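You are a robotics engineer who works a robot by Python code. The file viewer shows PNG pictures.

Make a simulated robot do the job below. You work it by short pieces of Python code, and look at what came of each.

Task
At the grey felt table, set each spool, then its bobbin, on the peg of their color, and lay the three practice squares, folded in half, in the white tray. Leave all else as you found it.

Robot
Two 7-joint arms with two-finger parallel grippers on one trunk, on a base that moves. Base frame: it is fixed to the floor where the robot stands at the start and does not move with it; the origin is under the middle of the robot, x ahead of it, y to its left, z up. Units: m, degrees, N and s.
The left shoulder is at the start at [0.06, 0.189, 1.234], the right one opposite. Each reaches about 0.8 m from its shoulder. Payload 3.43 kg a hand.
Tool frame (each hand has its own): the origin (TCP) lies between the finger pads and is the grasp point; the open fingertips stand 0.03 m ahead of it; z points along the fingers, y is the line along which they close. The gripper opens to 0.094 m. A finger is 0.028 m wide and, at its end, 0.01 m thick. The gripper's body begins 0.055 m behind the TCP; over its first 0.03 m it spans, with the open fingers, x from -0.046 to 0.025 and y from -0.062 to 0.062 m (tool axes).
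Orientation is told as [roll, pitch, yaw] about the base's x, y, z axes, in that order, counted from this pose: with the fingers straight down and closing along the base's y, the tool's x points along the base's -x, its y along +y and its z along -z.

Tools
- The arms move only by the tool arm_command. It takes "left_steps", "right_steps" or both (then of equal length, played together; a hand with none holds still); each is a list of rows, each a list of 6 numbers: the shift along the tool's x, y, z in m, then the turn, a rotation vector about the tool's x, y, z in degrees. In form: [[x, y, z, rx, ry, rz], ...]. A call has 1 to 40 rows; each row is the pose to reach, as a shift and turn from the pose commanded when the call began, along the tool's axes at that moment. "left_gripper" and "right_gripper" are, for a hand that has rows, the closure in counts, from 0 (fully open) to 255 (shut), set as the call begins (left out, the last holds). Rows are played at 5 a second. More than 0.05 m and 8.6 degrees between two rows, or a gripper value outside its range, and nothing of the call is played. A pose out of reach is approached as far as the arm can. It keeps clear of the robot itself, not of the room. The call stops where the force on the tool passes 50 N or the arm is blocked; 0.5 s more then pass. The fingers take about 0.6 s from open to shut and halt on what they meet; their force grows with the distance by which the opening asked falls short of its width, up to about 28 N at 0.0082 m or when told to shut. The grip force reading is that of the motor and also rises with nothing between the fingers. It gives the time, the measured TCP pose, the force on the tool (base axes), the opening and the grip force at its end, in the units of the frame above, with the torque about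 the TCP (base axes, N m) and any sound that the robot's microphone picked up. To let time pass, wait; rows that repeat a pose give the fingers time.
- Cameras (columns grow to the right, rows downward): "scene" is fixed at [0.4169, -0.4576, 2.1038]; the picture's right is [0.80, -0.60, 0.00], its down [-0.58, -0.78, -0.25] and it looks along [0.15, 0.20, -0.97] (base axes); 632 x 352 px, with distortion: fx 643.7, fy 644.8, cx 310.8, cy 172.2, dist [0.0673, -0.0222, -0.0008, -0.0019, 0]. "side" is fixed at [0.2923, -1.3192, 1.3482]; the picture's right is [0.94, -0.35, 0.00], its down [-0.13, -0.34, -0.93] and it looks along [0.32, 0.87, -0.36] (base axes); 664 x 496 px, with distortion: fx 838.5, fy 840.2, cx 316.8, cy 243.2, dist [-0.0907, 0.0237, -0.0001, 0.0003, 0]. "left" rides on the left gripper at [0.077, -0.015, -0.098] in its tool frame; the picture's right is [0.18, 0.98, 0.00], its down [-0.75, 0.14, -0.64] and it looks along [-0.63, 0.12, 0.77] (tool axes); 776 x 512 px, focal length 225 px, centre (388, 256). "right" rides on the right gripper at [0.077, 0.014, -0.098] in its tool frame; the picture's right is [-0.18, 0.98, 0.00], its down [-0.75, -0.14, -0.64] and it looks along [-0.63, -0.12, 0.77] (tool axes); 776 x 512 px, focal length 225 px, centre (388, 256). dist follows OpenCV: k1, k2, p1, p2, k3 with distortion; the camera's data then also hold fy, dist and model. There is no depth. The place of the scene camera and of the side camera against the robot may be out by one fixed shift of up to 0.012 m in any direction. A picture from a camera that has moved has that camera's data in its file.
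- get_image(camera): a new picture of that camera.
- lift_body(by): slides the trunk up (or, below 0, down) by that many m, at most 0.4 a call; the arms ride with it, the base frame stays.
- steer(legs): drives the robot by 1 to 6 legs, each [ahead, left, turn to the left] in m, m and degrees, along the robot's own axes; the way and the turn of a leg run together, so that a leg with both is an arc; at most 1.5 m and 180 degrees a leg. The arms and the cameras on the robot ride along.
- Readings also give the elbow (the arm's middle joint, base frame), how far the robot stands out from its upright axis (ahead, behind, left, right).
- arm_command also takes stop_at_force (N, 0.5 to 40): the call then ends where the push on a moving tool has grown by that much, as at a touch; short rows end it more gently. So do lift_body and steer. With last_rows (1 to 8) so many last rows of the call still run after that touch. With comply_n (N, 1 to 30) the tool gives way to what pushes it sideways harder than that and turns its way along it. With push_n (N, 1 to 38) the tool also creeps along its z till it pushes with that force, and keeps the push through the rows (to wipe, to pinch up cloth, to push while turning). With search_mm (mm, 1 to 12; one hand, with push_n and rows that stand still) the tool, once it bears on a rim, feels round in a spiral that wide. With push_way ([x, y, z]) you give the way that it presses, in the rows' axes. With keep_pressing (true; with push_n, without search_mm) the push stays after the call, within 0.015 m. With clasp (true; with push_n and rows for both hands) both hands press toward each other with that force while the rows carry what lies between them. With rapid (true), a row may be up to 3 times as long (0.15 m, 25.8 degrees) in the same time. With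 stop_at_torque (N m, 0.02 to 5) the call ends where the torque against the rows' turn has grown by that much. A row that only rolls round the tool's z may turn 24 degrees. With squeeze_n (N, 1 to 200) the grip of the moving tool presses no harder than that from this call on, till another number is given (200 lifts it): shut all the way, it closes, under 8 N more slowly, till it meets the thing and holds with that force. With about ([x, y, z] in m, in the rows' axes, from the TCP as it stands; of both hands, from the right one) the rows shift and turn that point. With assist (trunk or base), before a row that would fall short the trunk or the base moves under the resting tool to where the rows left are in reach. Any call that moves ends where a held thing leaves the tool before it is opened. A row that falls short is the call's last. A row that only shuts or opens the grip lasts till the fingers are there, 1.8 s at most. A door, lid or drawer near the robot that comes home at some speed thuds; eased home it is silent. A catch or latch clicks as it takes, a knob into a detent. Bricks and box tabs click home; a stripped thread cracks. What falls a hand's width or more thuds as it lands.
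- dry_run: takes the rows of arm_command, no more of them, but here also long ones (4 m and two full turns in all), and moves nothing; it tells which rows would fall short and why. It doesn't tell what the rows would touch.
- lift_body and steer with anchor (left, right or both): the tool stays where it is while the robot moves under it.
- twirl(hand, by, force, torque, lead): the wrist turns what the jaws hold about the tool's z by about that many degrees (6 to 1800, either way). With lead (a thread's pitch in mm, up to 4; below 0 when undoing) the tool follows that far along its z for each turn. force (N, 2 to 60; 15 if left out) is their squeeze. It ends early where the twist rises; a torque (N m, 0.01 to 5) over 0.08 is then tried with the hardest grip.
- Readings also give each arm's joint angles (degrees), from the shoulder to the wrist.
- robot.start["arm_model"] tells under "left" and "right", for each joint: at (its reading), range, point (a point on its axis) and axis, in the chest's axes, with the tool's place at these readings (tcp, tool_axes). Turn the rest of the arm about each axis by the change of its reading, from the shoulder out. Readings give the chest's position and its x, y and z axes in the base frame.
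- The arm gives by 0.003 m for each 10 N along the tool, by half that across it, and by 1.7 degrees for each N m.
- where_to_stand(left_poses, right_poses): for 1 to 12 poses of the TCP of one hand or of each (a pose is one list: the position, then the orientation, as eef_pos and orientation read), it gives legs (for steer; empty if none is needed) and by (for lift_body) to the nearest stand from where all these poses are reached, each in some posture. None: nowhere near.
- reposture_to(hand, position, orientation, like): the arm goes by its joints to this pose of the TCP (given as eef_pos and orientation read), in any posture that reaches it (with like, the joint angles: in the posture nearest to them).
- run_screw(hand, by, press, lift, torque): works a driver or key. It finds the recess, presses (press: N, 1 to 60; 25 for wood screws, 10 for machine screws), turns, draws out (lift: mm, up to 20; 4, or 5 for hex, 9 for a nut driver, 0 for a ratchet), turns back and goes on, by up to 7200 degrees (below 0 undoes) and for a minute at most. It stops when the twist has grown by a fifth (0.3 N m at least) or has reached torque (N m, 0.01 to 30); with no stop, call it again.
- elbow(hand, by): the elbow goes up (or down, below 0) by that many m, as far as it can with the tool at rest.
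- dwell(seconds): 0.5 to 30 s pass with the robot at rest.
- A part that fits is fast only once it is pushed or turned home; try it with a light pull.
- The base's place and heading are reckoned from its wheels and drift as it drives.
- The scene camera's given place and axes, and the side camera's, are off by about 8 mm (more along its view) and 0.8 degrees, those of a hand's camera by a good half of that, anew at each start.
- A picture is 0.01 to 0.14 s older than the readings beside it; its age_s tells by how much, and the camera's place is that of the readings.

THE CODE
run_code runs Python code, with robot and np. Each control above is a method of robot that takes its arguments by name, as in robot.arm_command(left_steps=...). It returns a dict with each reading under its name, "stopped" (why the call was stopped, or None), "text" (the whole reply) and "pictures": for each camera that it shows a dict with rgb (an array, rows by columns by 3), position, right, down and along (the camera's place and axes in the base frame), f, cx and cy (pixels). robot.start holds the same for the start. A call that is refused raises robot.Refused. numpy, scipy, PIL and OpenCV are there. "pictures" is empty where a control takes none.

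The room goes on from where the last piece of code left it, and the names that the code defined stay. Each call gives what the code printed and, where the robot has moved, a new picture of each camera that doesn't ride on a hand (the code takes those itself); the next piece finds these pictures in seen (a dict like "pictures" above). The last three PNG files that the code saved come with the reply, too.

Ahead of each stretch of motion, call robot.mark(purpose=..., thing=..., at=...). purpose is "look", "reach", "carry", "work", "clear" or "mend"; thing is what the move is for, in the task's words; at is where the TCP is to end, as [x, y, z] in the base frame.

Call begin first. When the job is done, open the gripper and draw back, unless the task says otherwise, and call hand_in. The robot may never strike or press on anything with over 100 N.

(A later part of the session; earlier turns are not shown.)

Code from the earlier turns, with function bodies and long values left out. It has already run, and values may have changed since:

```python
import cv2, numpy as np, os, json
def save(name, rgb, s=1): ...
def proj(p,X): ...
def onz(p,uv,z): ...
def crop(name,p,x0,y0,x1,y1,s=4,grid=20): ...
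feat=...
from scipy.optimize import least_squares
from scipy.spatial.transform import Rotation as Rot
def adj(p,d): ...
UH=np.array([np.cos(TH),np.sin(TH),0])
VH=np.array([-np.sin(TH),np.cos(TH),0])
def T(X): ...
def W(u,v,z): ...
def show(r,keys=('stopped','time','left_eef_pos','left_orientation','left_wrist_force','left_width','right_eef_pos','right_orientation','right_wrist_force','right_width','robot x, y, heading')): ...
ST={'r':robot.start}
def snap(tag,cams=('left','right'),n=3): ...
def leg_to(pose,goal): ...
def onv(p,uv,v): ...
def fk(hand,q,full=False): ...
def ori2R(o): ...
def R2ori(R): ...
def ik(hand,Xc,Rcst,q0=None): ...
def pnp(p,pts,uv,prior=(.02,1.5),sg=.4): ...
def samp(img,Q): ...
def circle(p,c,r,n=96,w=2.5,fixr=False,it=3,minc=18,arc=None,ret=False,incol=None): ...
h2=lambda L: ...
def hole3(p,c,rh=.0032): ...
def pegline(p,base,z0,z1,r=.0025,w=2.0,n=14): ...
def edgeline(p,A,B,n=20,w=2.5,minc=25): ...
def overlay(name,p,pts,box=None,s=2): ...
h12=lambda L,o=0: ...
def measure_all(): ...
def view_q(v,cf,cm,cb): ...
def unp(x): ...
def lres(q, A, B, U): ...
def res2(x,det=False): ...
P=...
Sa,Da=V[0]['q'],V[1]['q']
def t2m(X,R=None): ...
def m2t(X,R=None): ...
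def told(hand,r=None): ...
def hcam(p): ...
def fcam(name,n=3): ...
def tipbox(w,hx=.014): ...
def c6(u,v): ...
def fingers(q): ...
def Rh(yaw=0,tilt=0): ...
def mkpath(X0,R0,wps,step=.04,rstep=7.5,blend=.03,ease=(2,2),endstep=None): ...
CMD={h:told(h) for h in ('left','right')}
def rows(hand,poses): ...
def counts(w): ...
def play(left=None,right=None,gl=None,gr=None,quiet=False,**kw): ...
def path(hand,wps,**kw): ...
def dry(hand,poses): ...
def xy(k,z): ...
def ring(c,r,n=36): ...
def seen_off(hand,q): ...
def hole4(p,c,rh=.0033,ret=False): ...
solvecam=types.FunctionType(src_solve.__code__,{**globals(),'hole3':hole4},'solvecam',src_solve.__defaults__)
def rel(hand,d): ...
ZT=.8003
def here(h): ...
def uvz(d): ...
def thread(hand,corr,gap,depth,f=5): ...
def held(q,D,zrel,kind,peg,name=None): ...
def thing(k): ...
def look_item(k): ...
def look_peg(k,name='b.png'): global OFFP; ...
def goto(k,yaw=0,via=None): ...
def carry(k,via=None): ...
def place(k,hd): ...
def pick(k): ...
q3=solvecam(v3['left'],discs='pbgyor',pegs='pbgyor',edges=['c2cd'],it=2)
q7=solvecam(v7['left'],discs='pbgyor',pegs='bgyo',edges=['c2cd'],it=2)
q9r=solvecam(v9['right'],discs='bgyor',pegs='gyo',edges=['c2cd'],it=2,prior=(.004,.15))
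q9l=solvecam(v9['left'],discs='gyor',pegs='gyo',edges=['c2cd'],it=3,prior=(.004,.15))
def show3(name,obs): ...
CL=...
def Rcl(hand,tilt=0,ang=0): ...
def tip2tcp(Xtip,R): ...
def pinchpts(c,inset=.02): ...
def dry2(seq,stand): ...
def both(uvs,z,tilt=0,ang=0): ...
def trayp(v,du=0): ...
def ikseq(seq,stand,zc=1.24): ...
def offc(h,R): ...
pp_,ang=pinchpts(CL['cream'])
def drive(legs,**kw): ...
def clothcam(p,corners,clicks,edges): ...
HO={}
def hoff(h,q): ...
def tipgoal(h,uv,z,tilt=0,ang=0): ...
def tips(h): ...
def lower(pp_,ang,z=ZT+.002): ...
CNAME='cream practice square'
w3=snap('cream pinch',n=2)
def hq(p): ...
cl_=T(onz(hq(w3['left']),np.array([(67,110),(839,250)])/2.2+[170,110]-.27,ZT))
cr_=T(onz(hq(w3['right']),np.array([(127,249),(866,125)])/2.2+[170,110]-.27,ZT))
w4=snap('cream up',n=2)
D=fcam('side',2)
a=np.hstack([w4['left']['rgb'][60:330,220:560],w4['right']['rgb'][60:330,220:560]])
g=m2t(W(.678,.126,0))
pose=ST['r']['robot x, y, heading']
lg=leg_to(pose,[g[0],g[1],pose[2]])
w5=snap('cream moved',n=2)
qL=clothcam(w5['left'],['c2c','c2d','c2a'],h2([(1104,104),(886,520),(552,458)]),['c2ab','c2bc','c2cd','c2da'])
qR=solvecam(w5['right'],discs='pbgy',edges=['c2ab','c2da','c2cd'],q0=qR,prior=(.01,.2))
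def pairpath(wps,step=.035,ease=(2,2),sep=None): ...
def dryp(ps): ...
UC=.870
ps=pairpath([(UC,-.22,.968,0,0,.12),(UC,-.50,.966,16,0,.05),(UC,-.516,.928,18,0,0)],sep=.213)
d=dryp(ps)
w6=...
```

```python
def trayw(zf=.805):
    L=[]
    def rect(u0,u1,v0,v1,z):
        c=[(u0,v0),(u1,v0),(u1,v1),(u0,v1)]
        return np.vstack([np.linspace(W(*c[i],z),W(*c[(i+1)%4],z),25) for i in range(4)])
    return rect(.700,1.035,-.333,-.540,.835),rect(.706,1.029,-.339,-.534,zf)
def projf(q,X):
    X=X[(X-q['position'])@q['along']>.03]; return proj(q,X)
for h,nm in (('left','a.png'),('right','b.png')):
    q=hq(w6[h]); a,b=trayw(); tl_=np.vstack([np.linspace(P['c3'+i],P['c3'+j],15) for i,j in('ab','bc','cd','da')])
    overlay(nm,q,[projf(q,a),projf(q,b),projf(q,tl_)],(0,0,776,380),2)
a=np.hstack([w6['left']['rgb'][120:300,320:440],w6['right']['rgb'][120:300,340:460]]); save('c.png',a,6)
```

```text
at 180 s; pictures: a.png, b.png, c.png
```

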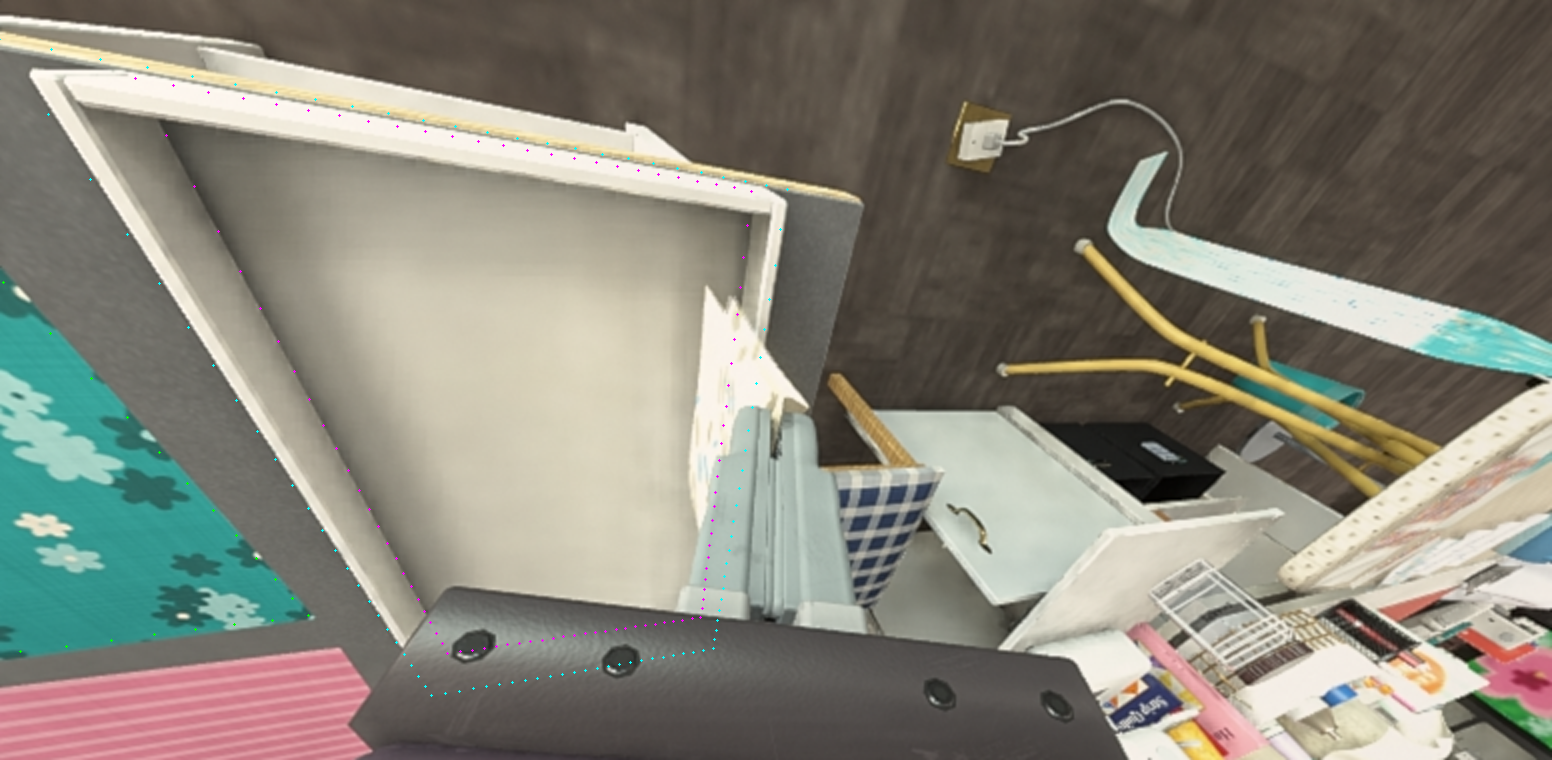

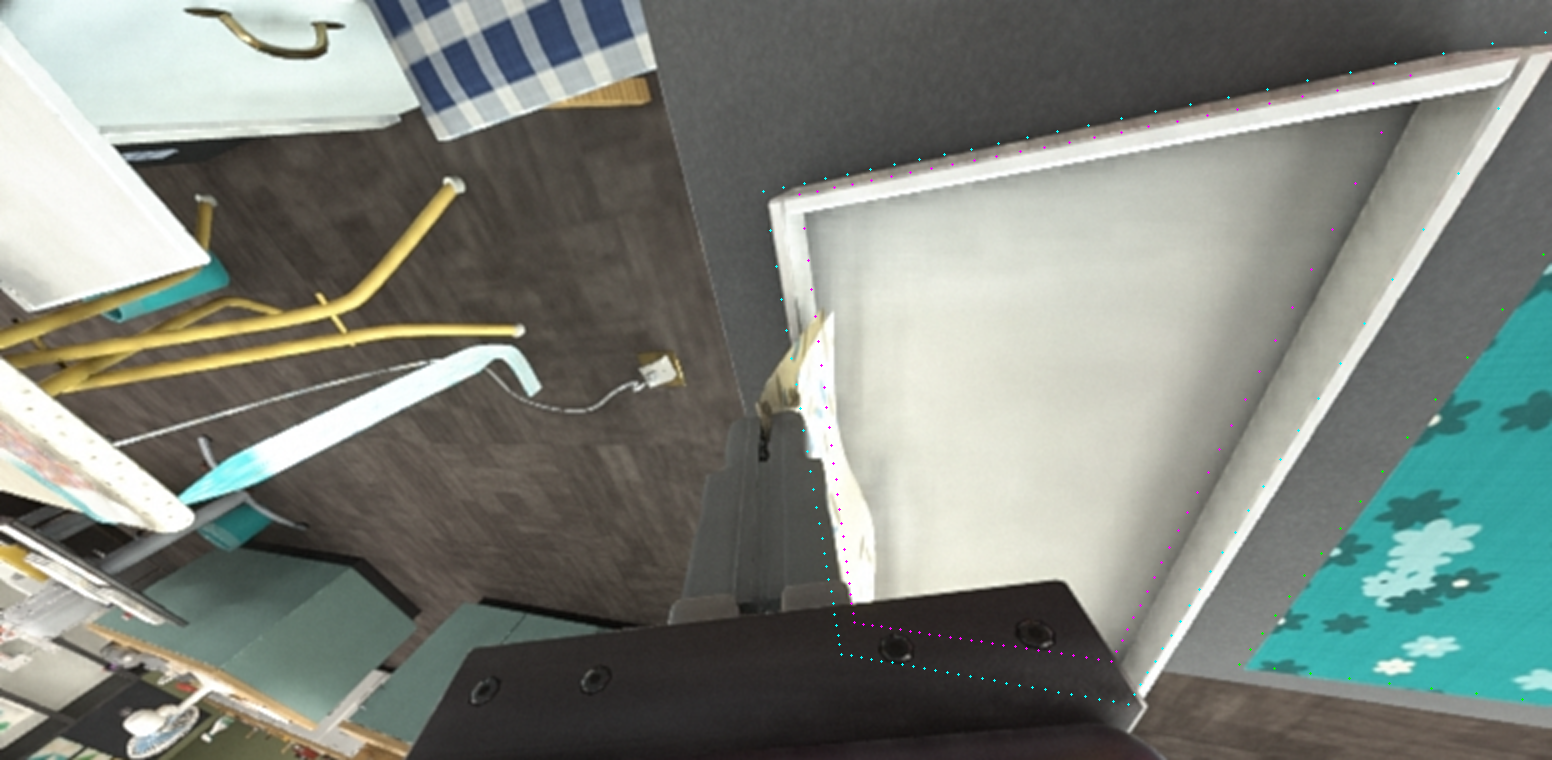

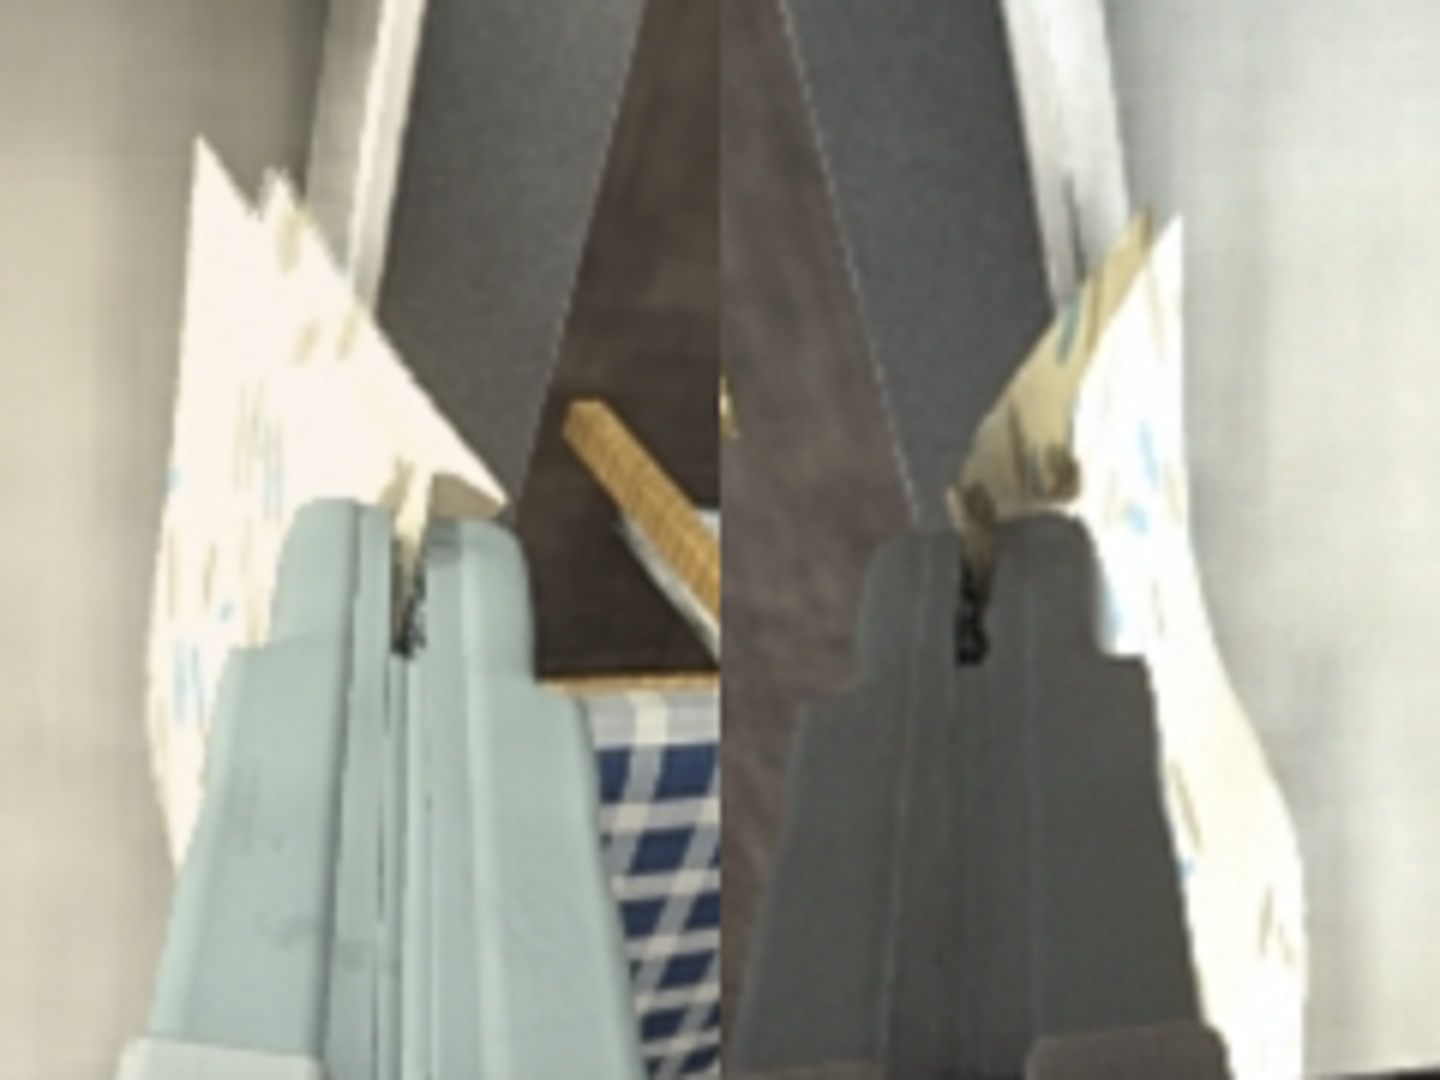

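```python
qa,qb=hq(w6['left']),hq(w6['right']); q5=hq(w5['left'])
def fT(x,det=False):
    u0,u1,v0,v1,zr,zf,t=x[:7]; A=adj(qa,x[7:13]); B=adj(qb,x[13:19]); r=[]
    def pt(q,X,uv,s=1.): r.append((proj(q,X)-uv)/s)
    def ln(q,X,Y,uv,s=1.): r.append(lres(q,X,Y,h2(uv))/s)
    pt(A,W(u1,v0,zr),h2((31,70))); pt(A,W(u1,v1,zr),h2((786,203))); pt(A,W(u1-t,v1+t,zr),h2((770,213)),1.5)
    pt(A,P['c3d'],h2((313,618)),.7); pt(A,P['c2c'],h2((341,648)),.7); ln(A,P['c3c'],P['c3d'],[(0,266),(150,435)],.7)
    ln(A,W(u0,v0,zr),W(u1,v0,zr),[(215,355),(402,645)]); ln(A,W(u0,v0-t,zf),W(u1,v0-t,zf),[(160,120),(425,610)]); ln(A,W(u0,v1+t,zf),W(u1,v1+t,zf),[(750,215),(745,280)])
    pt(B,W(u0,v1,zr),h2((769,204))); pt(B,P['c3c'],h2((1245,668)),.7); ln(B,P['c3c'],P['c3d'],[(1550,264),(1400,462)],.7)
    ln(B,W(u0,v0,zr),W(u1,v0,zr),[(1550,58),(1147,690)]); ln(B,W(u0,v0-t,zf),W(u1,v0-t,zf),[(1418,103),(1125,660)]); ln(B,W(u0,v1+t,zf),W(u1,v1+t,zf),[(805,212),(815,310)])
    ln(B,W(u0+t,v0,zr),W(u0+t,v1,zr),[(806,211),(1490,88)])
    pt(q9l,W(u0,v0,zr),h2((466,352))); pt(q9l,W(u1,v0,zr),h2((1036,455))); pt(q9l,W(u0,v0,ZT),h2((497,327))); pt(q9l,W(u1,v0,ZT),h2((1015,423)))
    pt(q9l,W(u0+t,v0-t,zr),h2((482,362))); pt(q9l,W(u1-t,v0-t,zr),h2((1021,456)))
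    pt(q9r,W(u0,v1,zr),h2((944,581))); pt(q7,W(u1,v1,zr),h2((1253,645))); pt(q3,W(u1,v1,zr),h2((1345,639)))
    pt(q7,W(u1-t,v1+t,zf),h2((1226,608))); pt(q9r,W(u1-t,v1+t,zf),h2((1503,470))); pt(q3,W(u1-t,v1+t,zf),h2((1316,607)))
    pt(Da,W(u0,v0,zr),feat['tr1'][1]); pt(Da,W(u0,v1,zr),feat['tr2'][1]); pt(Sa,W(u0,v1,zr),feat['tr2'][0]); pt(Sa,W(u0,v0,zr),feat['tr1'][0])
    for d in (x[7:13],x[13:19]): r.append(np.r_[d[:3]/.003,np.degrees(d[3:])/.25])
    return r if det else np.concatenate(r)
s=least_squares(fT,np.r_[.7,1.03,-.333,-.54,.836,.806,.006,np.zeros(12)],x_scale=1e-3,loss='soft_l1'); print(s.x[:7]); print([a.round(1).tolist() for a in fT(s.x,True)])
TRAY=s.x[:7]
for h,q,d in (('left',qa,s.x[7:13]),('right',qb,s.x[13:19])):
    qq=adj(q,d); X,R=fingers(qq); print(h,T(X+R[:,2]*.03),tips(h),np.degrees(d[3:]).round(2))
QT={'left':adj(qa,s.x[7:13]),'right':adj(qb,s.x[13:19])}
```

```text
[ 0.7006  1.0344 -0.3323 -0.5391  0.8346  0.8072  0.0058]
[[-0.3, -0.5], [-0.3, 0.1], [-0.1, 1.5], [1.9, -0.2], [-0.1, 0.3], [-0.1, 0.8], [0.1, 0.2], [0.0, 0.5], [-0.8, 0.7], [0.5, -0.8], [-0.4, 0.6], [-0.3, -0.5], [-0.5, -0.3], [-0.2, -1.0], [-0.4, 0.9], [0.9, -0.4], [0.3, -1.2], [-0.2, -1.4], [0.1, 0.4], [-0.5, 0.7], [-0.8, -0.1], [0.6, 1.1], [-0.3, 0.0], [-0.1, -0.3], [-1.3, -0.1], [0.2, 1.2], [0.1, 0.7], [-1.4, -0.2], [0.0, -0.3], [0.4, -0.6], [1.4, -2.0], [0.8, -0.7], [1.5, 0.4, 0.5, -0.4, -0.4, 0.1], [-1.2, -0.5, -0.7, 0.4, -0.3, -1.1]]
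left [ 0.9792 -0.5142  0.9291] [ 0.975  -0.5163  0.9276] [-0.11 -0.1   0.02]
right [ 0.7608 -0.5198  0.9255] [ 0.7643 -0.5174  0.9278] [ 0.1  -0.07 -0.27]
at 180 s; pictures: none, as the robot has not moved
```

```python
hoff('left',QT['left']); hoff('right',QT['right']); HOT={h:HO[h].copy() for h in HO}; print(HO)
ZF=.807
def laypath(z0,sep=.2138,vend=-.386):
    return pairpath([(UC-.002,-.503,z0+.110,18,0,.008),(UC-.002,-.468,z0+.088,19,0,.02),(UC-.002,-.428,z0+.052,21,0,.02),(UC-.002,vend-.016,z0+.022,22,0,.012),(UC-.002,vend,z0+.011,22,0,0)],step=.019,sep=sep)
ps=laypath(ZF); d=dryp(ps); print(len(ps['left']),d)
if d.startswith('every'):
    robot.mark(purpose='carry',thing=CNAME,at=ps['right'][-1][0].round(3).tolist())
    r=play(left=ps['left'],right=ps['right']); print(tips('left'),tips('right'))
    w7=snap('cream laid',n=2)
    save('a.png',w7['left']['rgb'][:380],2); save('b.png',w7['right']['rgb'][:380],2)
```

```text
{'left': array([ 0.0042,  0.002 , -0.0031]), 'right': array([ 0.0076, -0.0018,  0.002 ])}
11 every row is in reach
left t 182.7 rows 11 T [ 0.9773 -0.3723  0.8425] err [-1.   0.1  0.6] rot [ 0.1 -0.1  0.2] F [-0.1, -0.5, -0.1] w 0.0018 18.9 stop None
right t 182.7 rows 11 T [ 0.7683 -0.3757  0.8477] err [-0.5 -0.6  0.6] rot [0.1 0.  0. ] F [0.3, -0.4, 0.5] w 0.0018 25.1 stop None
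   >> left joints allow a turn about the tool's z of: [40.0, -360.0]
   >> right joints allow a turn about the tool's z of: [200.0, -190.0]
[ 0.9738 -0.3864  0.8177] [ 0.7605 -0.387   0.8178]
at 183 s; pictures: scene, side, a.png, b.png
```

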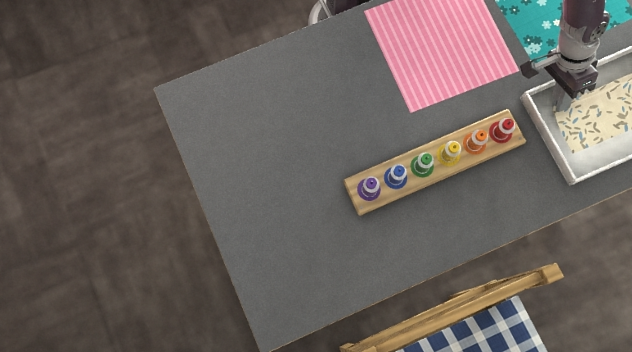

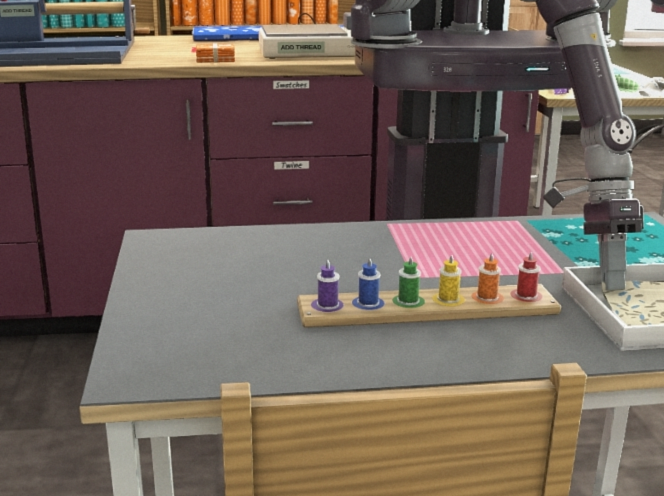

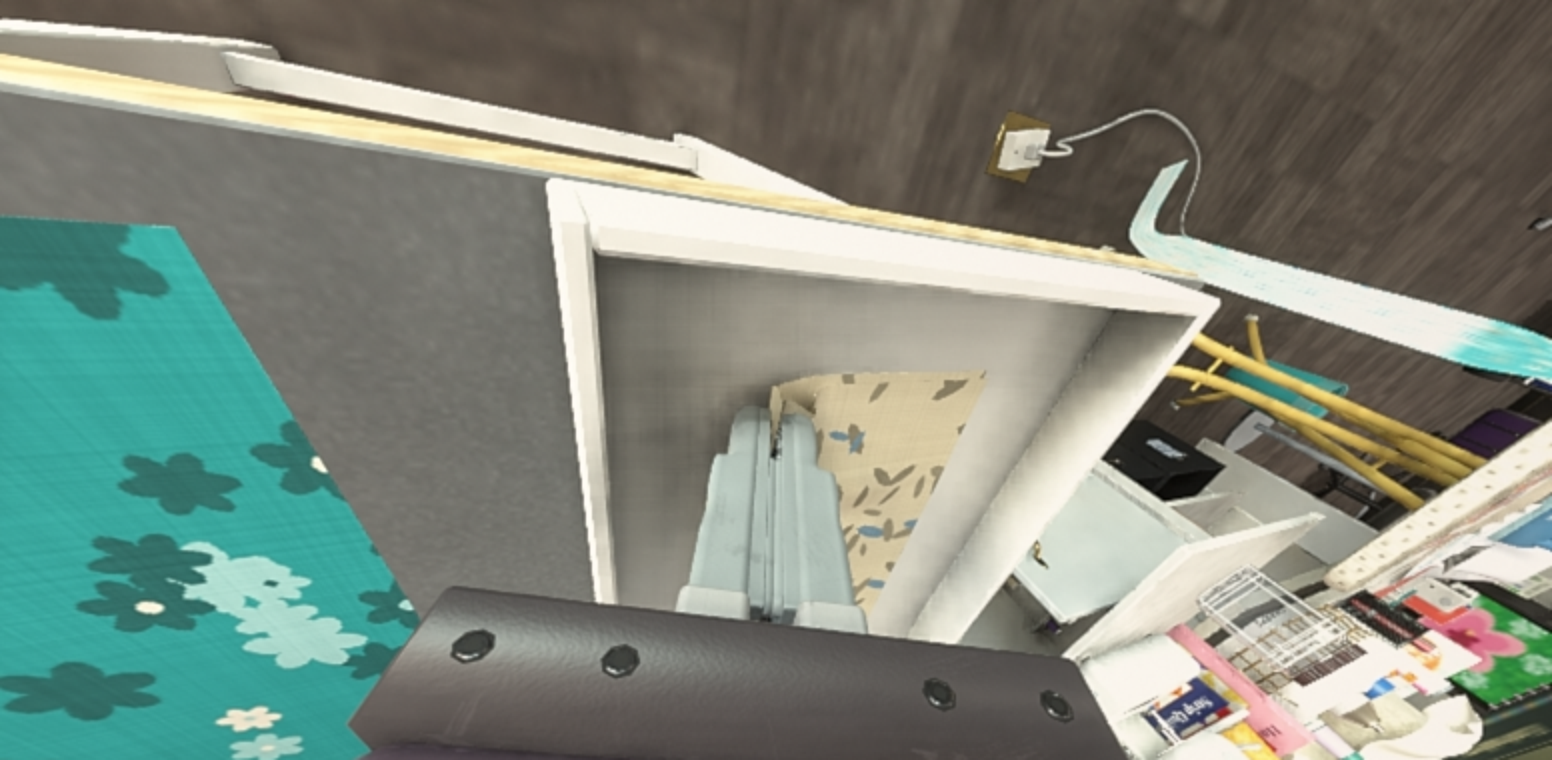

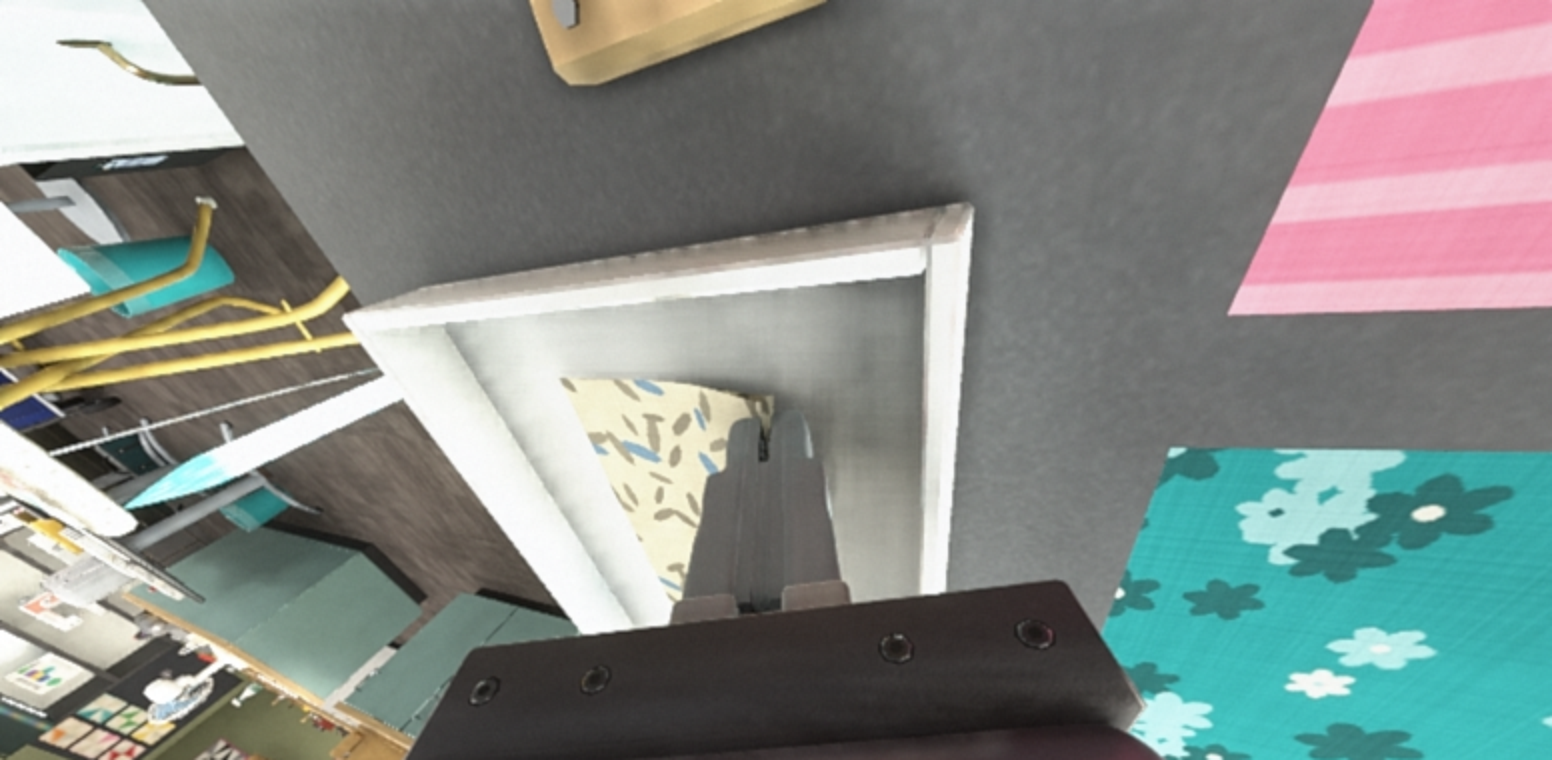

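```python
def release(z0):
    m=(tips('left')+tips('right'))/2
    ps=pairpath([(m[0],m[1]+.014,m[2]+.022,20,0,.015),(m[0],m[1]+.035,z0+.085,10,0,0)],step=.025)
    ps={h:[CMD[h]]*2+ps[h] for h in ps}; d=dryp(ps); assert d.startswith('every'),d
    robot.mark(purpose='clear',thing=CNAME,at=ps['right'][-1][0].round(3).tolist())
    return play(left=ps['left'],right=ps['right'],gl=.02,gr=.02)
r=release(ZF); print(tips('left'),tips('right'),r['left_joint angles'])
w8=snap('cream free',n=2); S=fcam('scene',2)
save('a.png',w8['left']['rgb'][:380],2); save('b.png',w8['right']['rgb'][:380],2); crop('c.png',S,500,30,632,200,6)
```

```text
left t 185.1 rows 7 T [ 0.9765 -0.3438  0.9177] err [-0.6  0.3  0.1] rot [ 0.1  0.  -0.3] F [-0.7, -0.8, 0.5] w 0.0198 0.0 stop None
right t 185.1 rows 7 T [ 0.7671 -0.347   0.923 ] err [-1.  -0.   0.3] rot [-0.2 -0.   0. ] F [0.2, 0.1, -0.2] w 0.0198 0.0 stop None
   >> left joints allow a turn about the tool's z of: [50.0, -310.0]
   >> right joints allow a turn about the tool's z of: [210.0, -130.0]
[ 0.9728 -0.3519  0.8913] [ 0.7594 -0.3524  0.8915] [15.3, 34.5, 46.1, 76.8, 12.6, 13.2, -118.5]
at 185 s; pictures: scene, side, a.png, b.png, c.png
```

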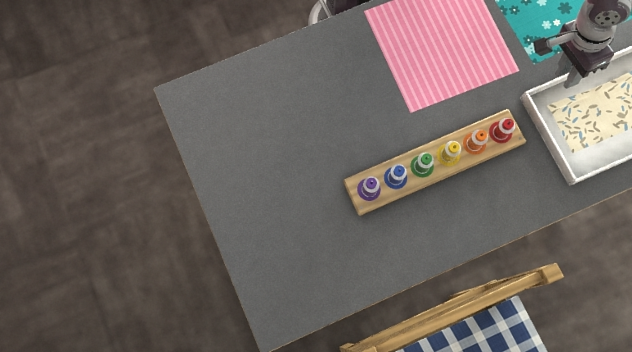

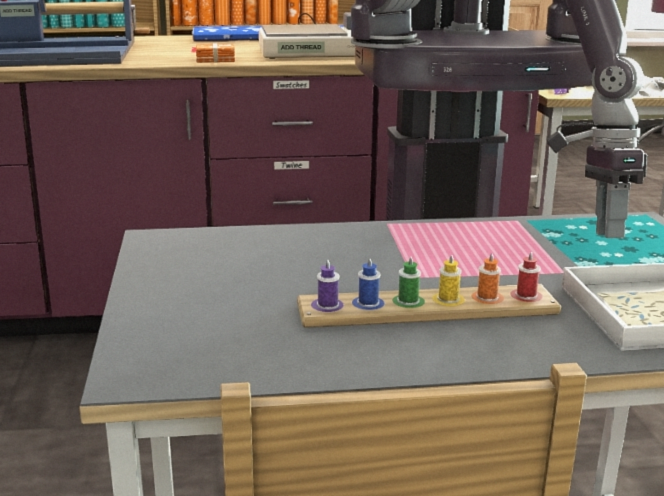

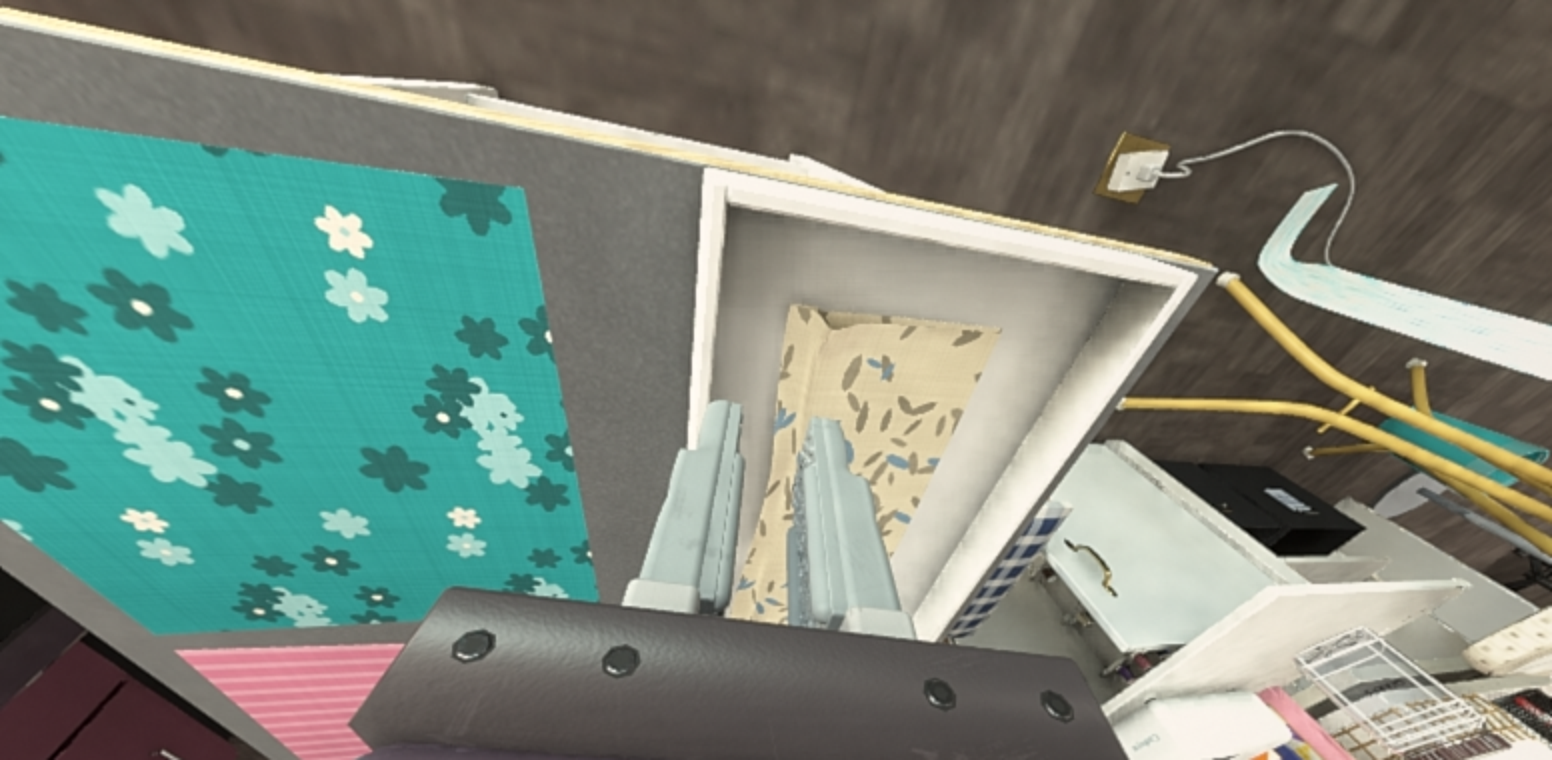

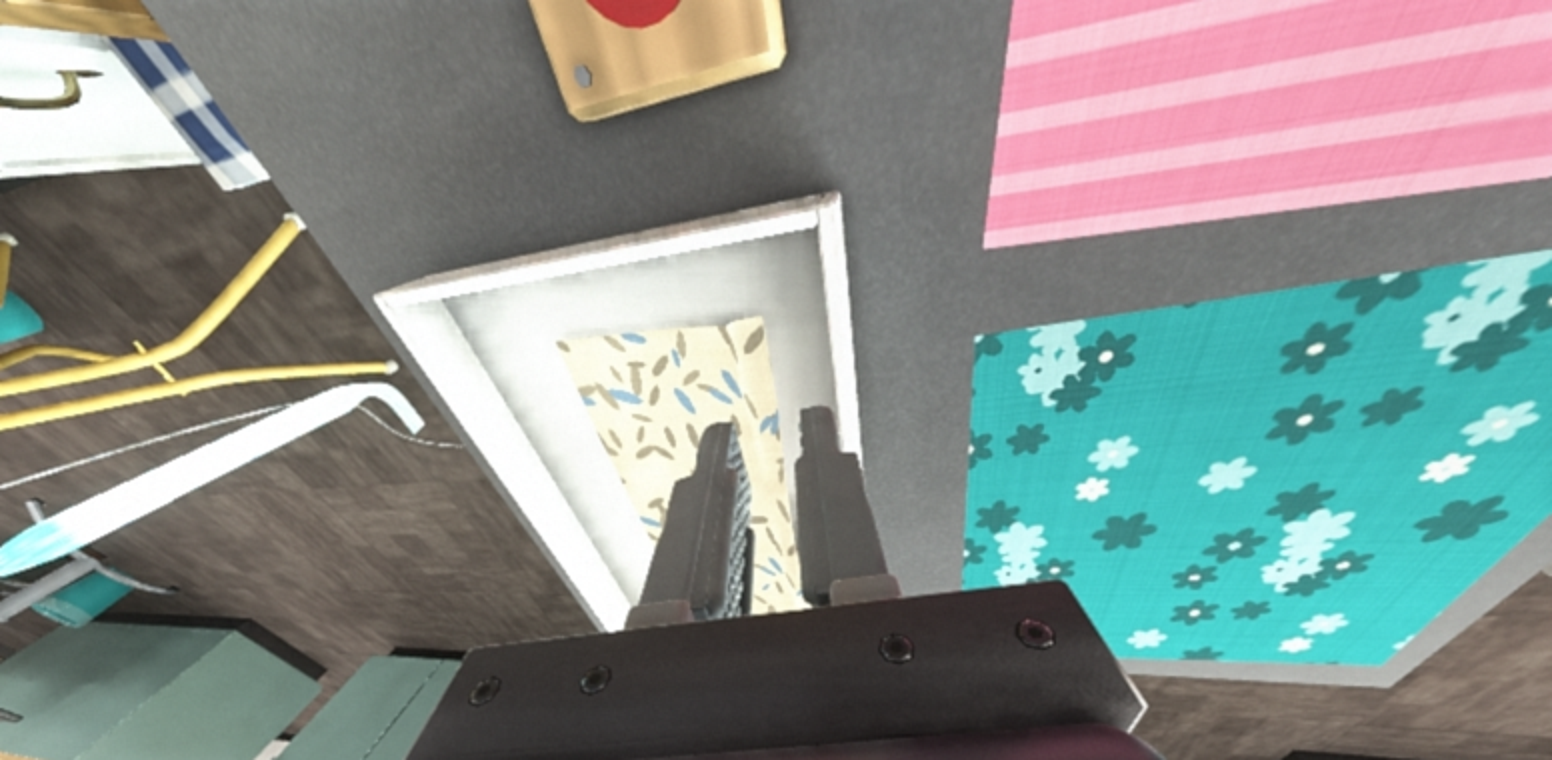

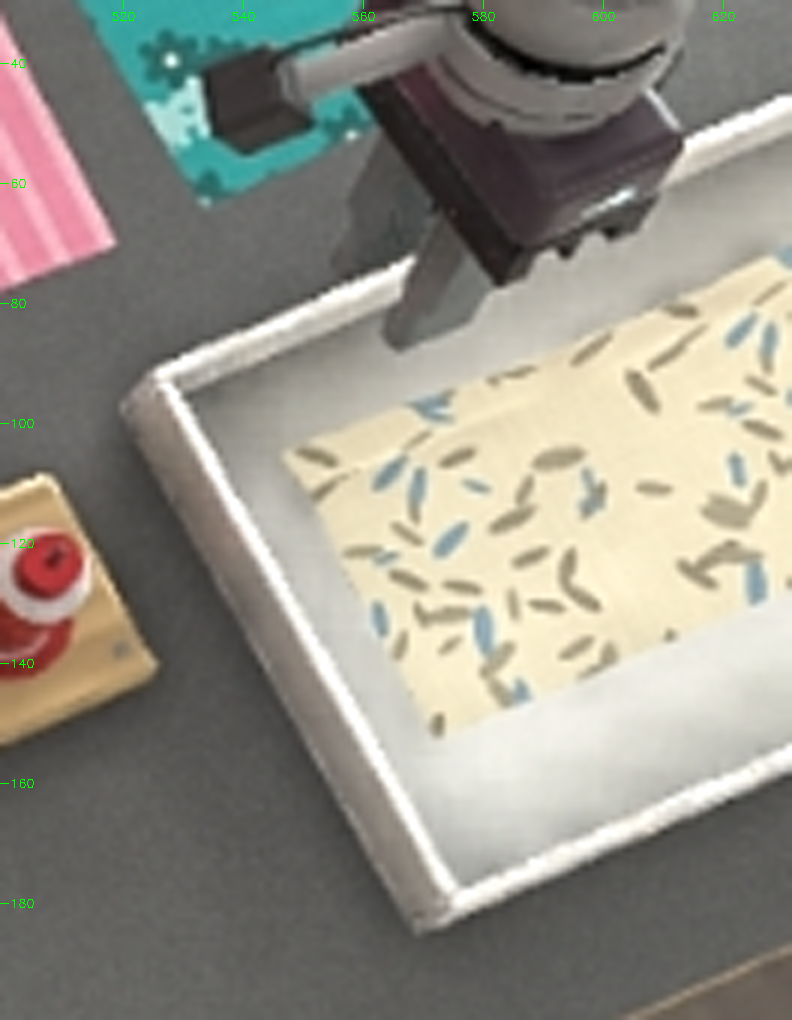

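```python
print('cream corners',T(onz(S,[(546.5,104.7),(572,152.5)],.809)),T(onz(hq(w8['left']),h2([(791,305),(1001,330)]),.809)))
CNAME='teal practice square'
pp_,ang=pinchpts(CL['teal']); m=(pp_['left']+pp_['right'])/2
ps=pairpath([(m[0],m[1]-.02,.885,0,ang,.05),(m[0],m[1],.84,0,ang,0)],step=.04,sep=.2142); d=dryp(ps); print(d); assert d.startswith('every')
robot.mark(purpose='reach',thing=CNAME,at=ps['right'][-1][0].round(3).tolist())
r=play(left=ps['left'],right=ps['right'],gl=.046,gr=.046); print(tips('left'),tips('right'),r['left_joint angles'])
w1=snap('teal hover')
save('a.png',w1['left']['rgb'][:380],2); save('b.png',w1['right']['rgb'][:380],2)
for h in w1: print(h,{k:((proj(hq(w1[h]),P[k])+.5)*2).round(0).tolist() for k in('c3a','c3b','c3c','c3d','c2b','c2c')})
```

```text
cream corners [[ 0.7393 -0.3712  0.809 ]
 [ 0.7365 -0.4834  0.809 ]] [[ 0.9934 -0.3704  0.809 ]
 [ 0.9956 -0.4775  0.809 ]]
every row is in reach
left t 187.3 rows 8 T [ 0.996  -0.1389  0.8668] err [-0.4  0.2  0.7] rot [ 0.3  0.1 -0.2] F [-0.1, 0.1, 0.7] w 0.0458 0.0 stop None
right t 187.3 rows 8 T [ 0.7854 -0.15    0.8721] err [-1.2  0.1  1. ] rot [0.1 0.1 0.1] F [0.3, -0.6, 0.1] w 0.0458 0.0 stop None
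   >> left joints allow a turn about the tool's z of: [210.0, -360.0]
   >> right joints allow a turn about the tool's z of: [210.0, -140.0]
[ 0.9923 -0.1417  0.8399] [ 0.7776 -0.15    0.8402] [31.1, 18.5, 75.2, 86.1, 8.5, 0.3, -128.7]
left {'c3a': [536.0, 667.0], 'c3b': [409.0, 270.0], 'c3c': [1099.0, 400.0], 'c3d': [884.0, 703.0], 'c2b': [540.0, 679.0], 'c2c': [867.0, 724.0]}
right {'c3a': [1127.0, 290.0], 'c3b': [1016.0, 679.0], 'c3c': [669.0, 711.0], 'c3d': [463.0, 410.0], 'c2b': [1143.0, 233.0], 'c2c': [403.0, 317.0]}
at 187 s; pictures: scene, side, a.png, b.png
```

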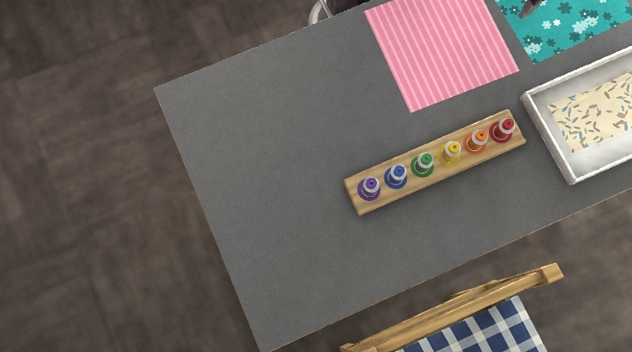

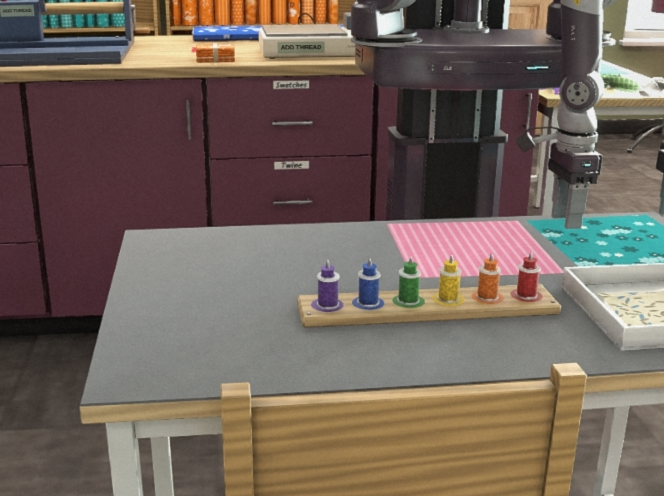

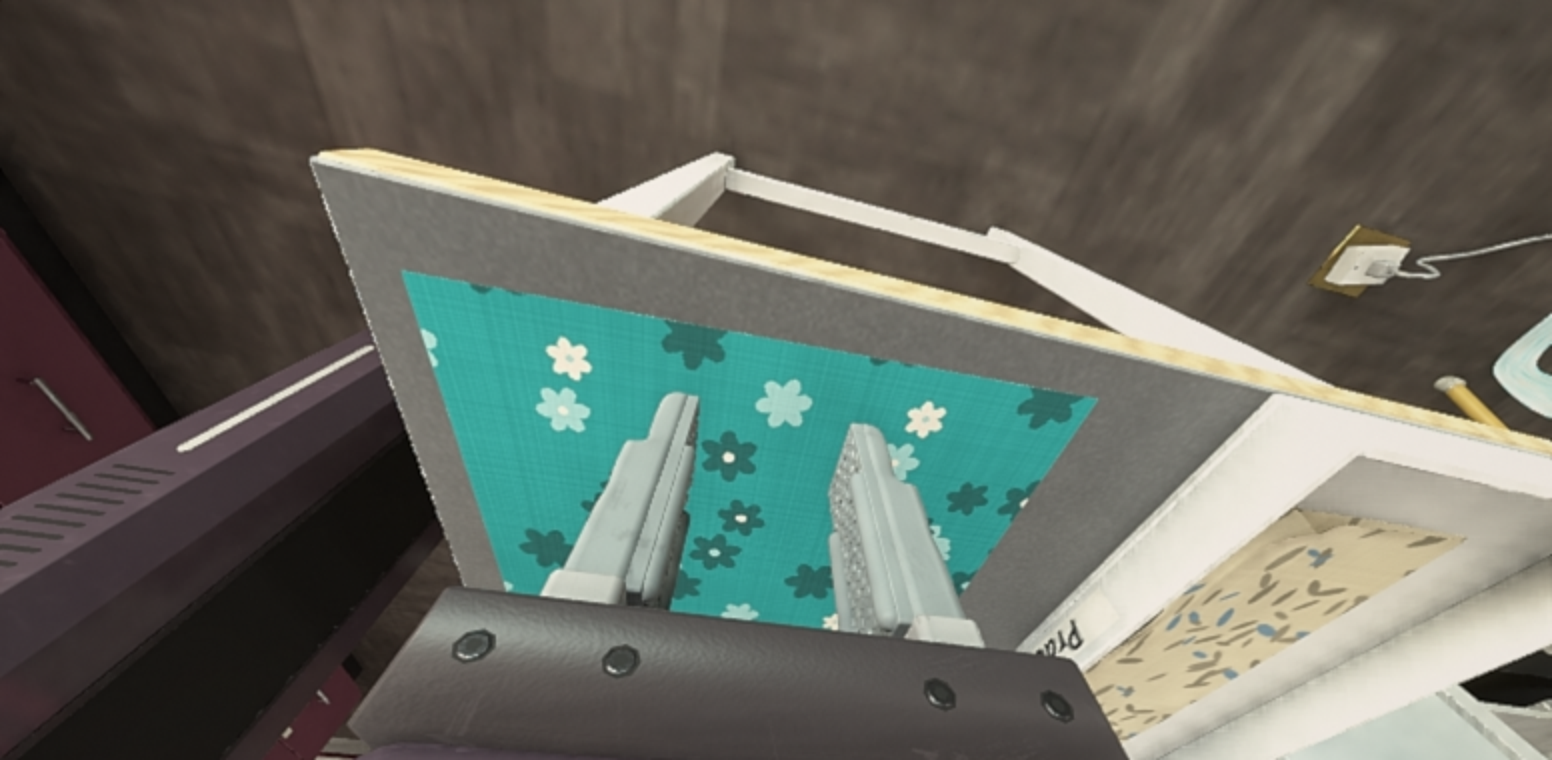

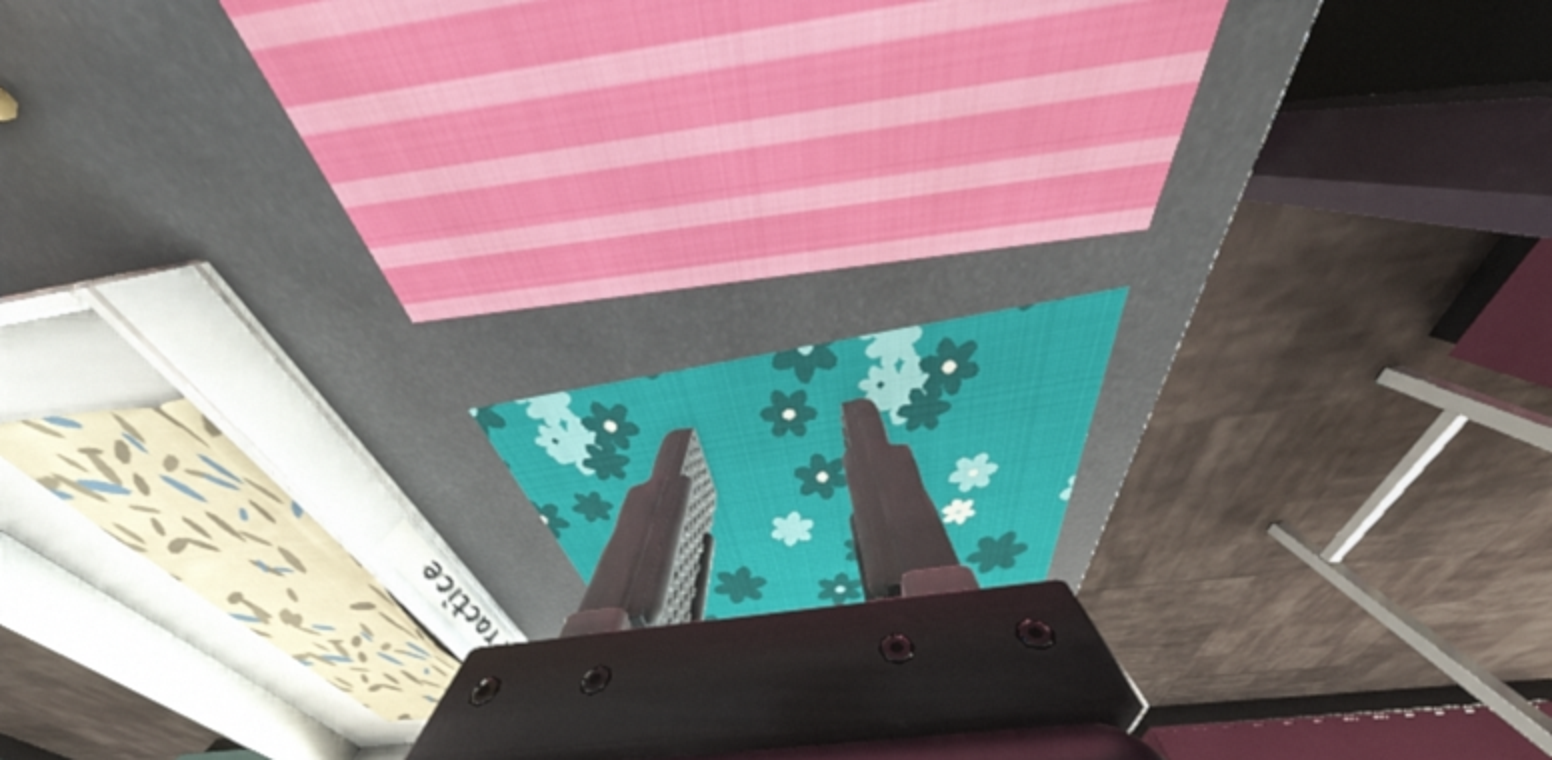

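```python
def enh(a,lo=None):
    a=a.astype(float); g=cv2.GaussianBlur(a,(0,0),3); return np.clip(a+1.0*(a-g),0,255)
a=enh(w8['left']['rgb'])[140:260,370:510]; b=enh(w8['right']['rgb'])[140:260,270:410]
save('a.png',np.hstack([a,b]),6.5)
a=enh(w7['left']['rgb'])[170:250,360:500]; b=enh(w7['right']['rgb'])[170:250,270:410]
c=enh(w1['left']['rgb'])[240:320,600:740]; d=enh(w1['right']['rgb'])[180:260,0:140]
save('b.png',np.vstack([np.hstack([a,b]),np.hstack([c,d])]),6.5)
S=fcam('scene',5); D=fcam('side',5)
crop('c.png',np.hstack([enh(S['rgb'])[55:175,522:632],enh(D['rgb'])[240:360,554:664]]),0,0,220,120,8,0)
print('hanging',onv(Da,[(235,167.5),(236,234),(387.5,163),(385,231)],-.147))
```

```text
hanging [[ 0.1998 -0.147   0.9548]
 [ 0.1982 -0.147   0.839 ]
 [ 0.4531 -0.147   0.9554]
 [ 0.4532 -0.147   0.8346]]
at 187 s; pictures: a.png, b.png, c.png
```

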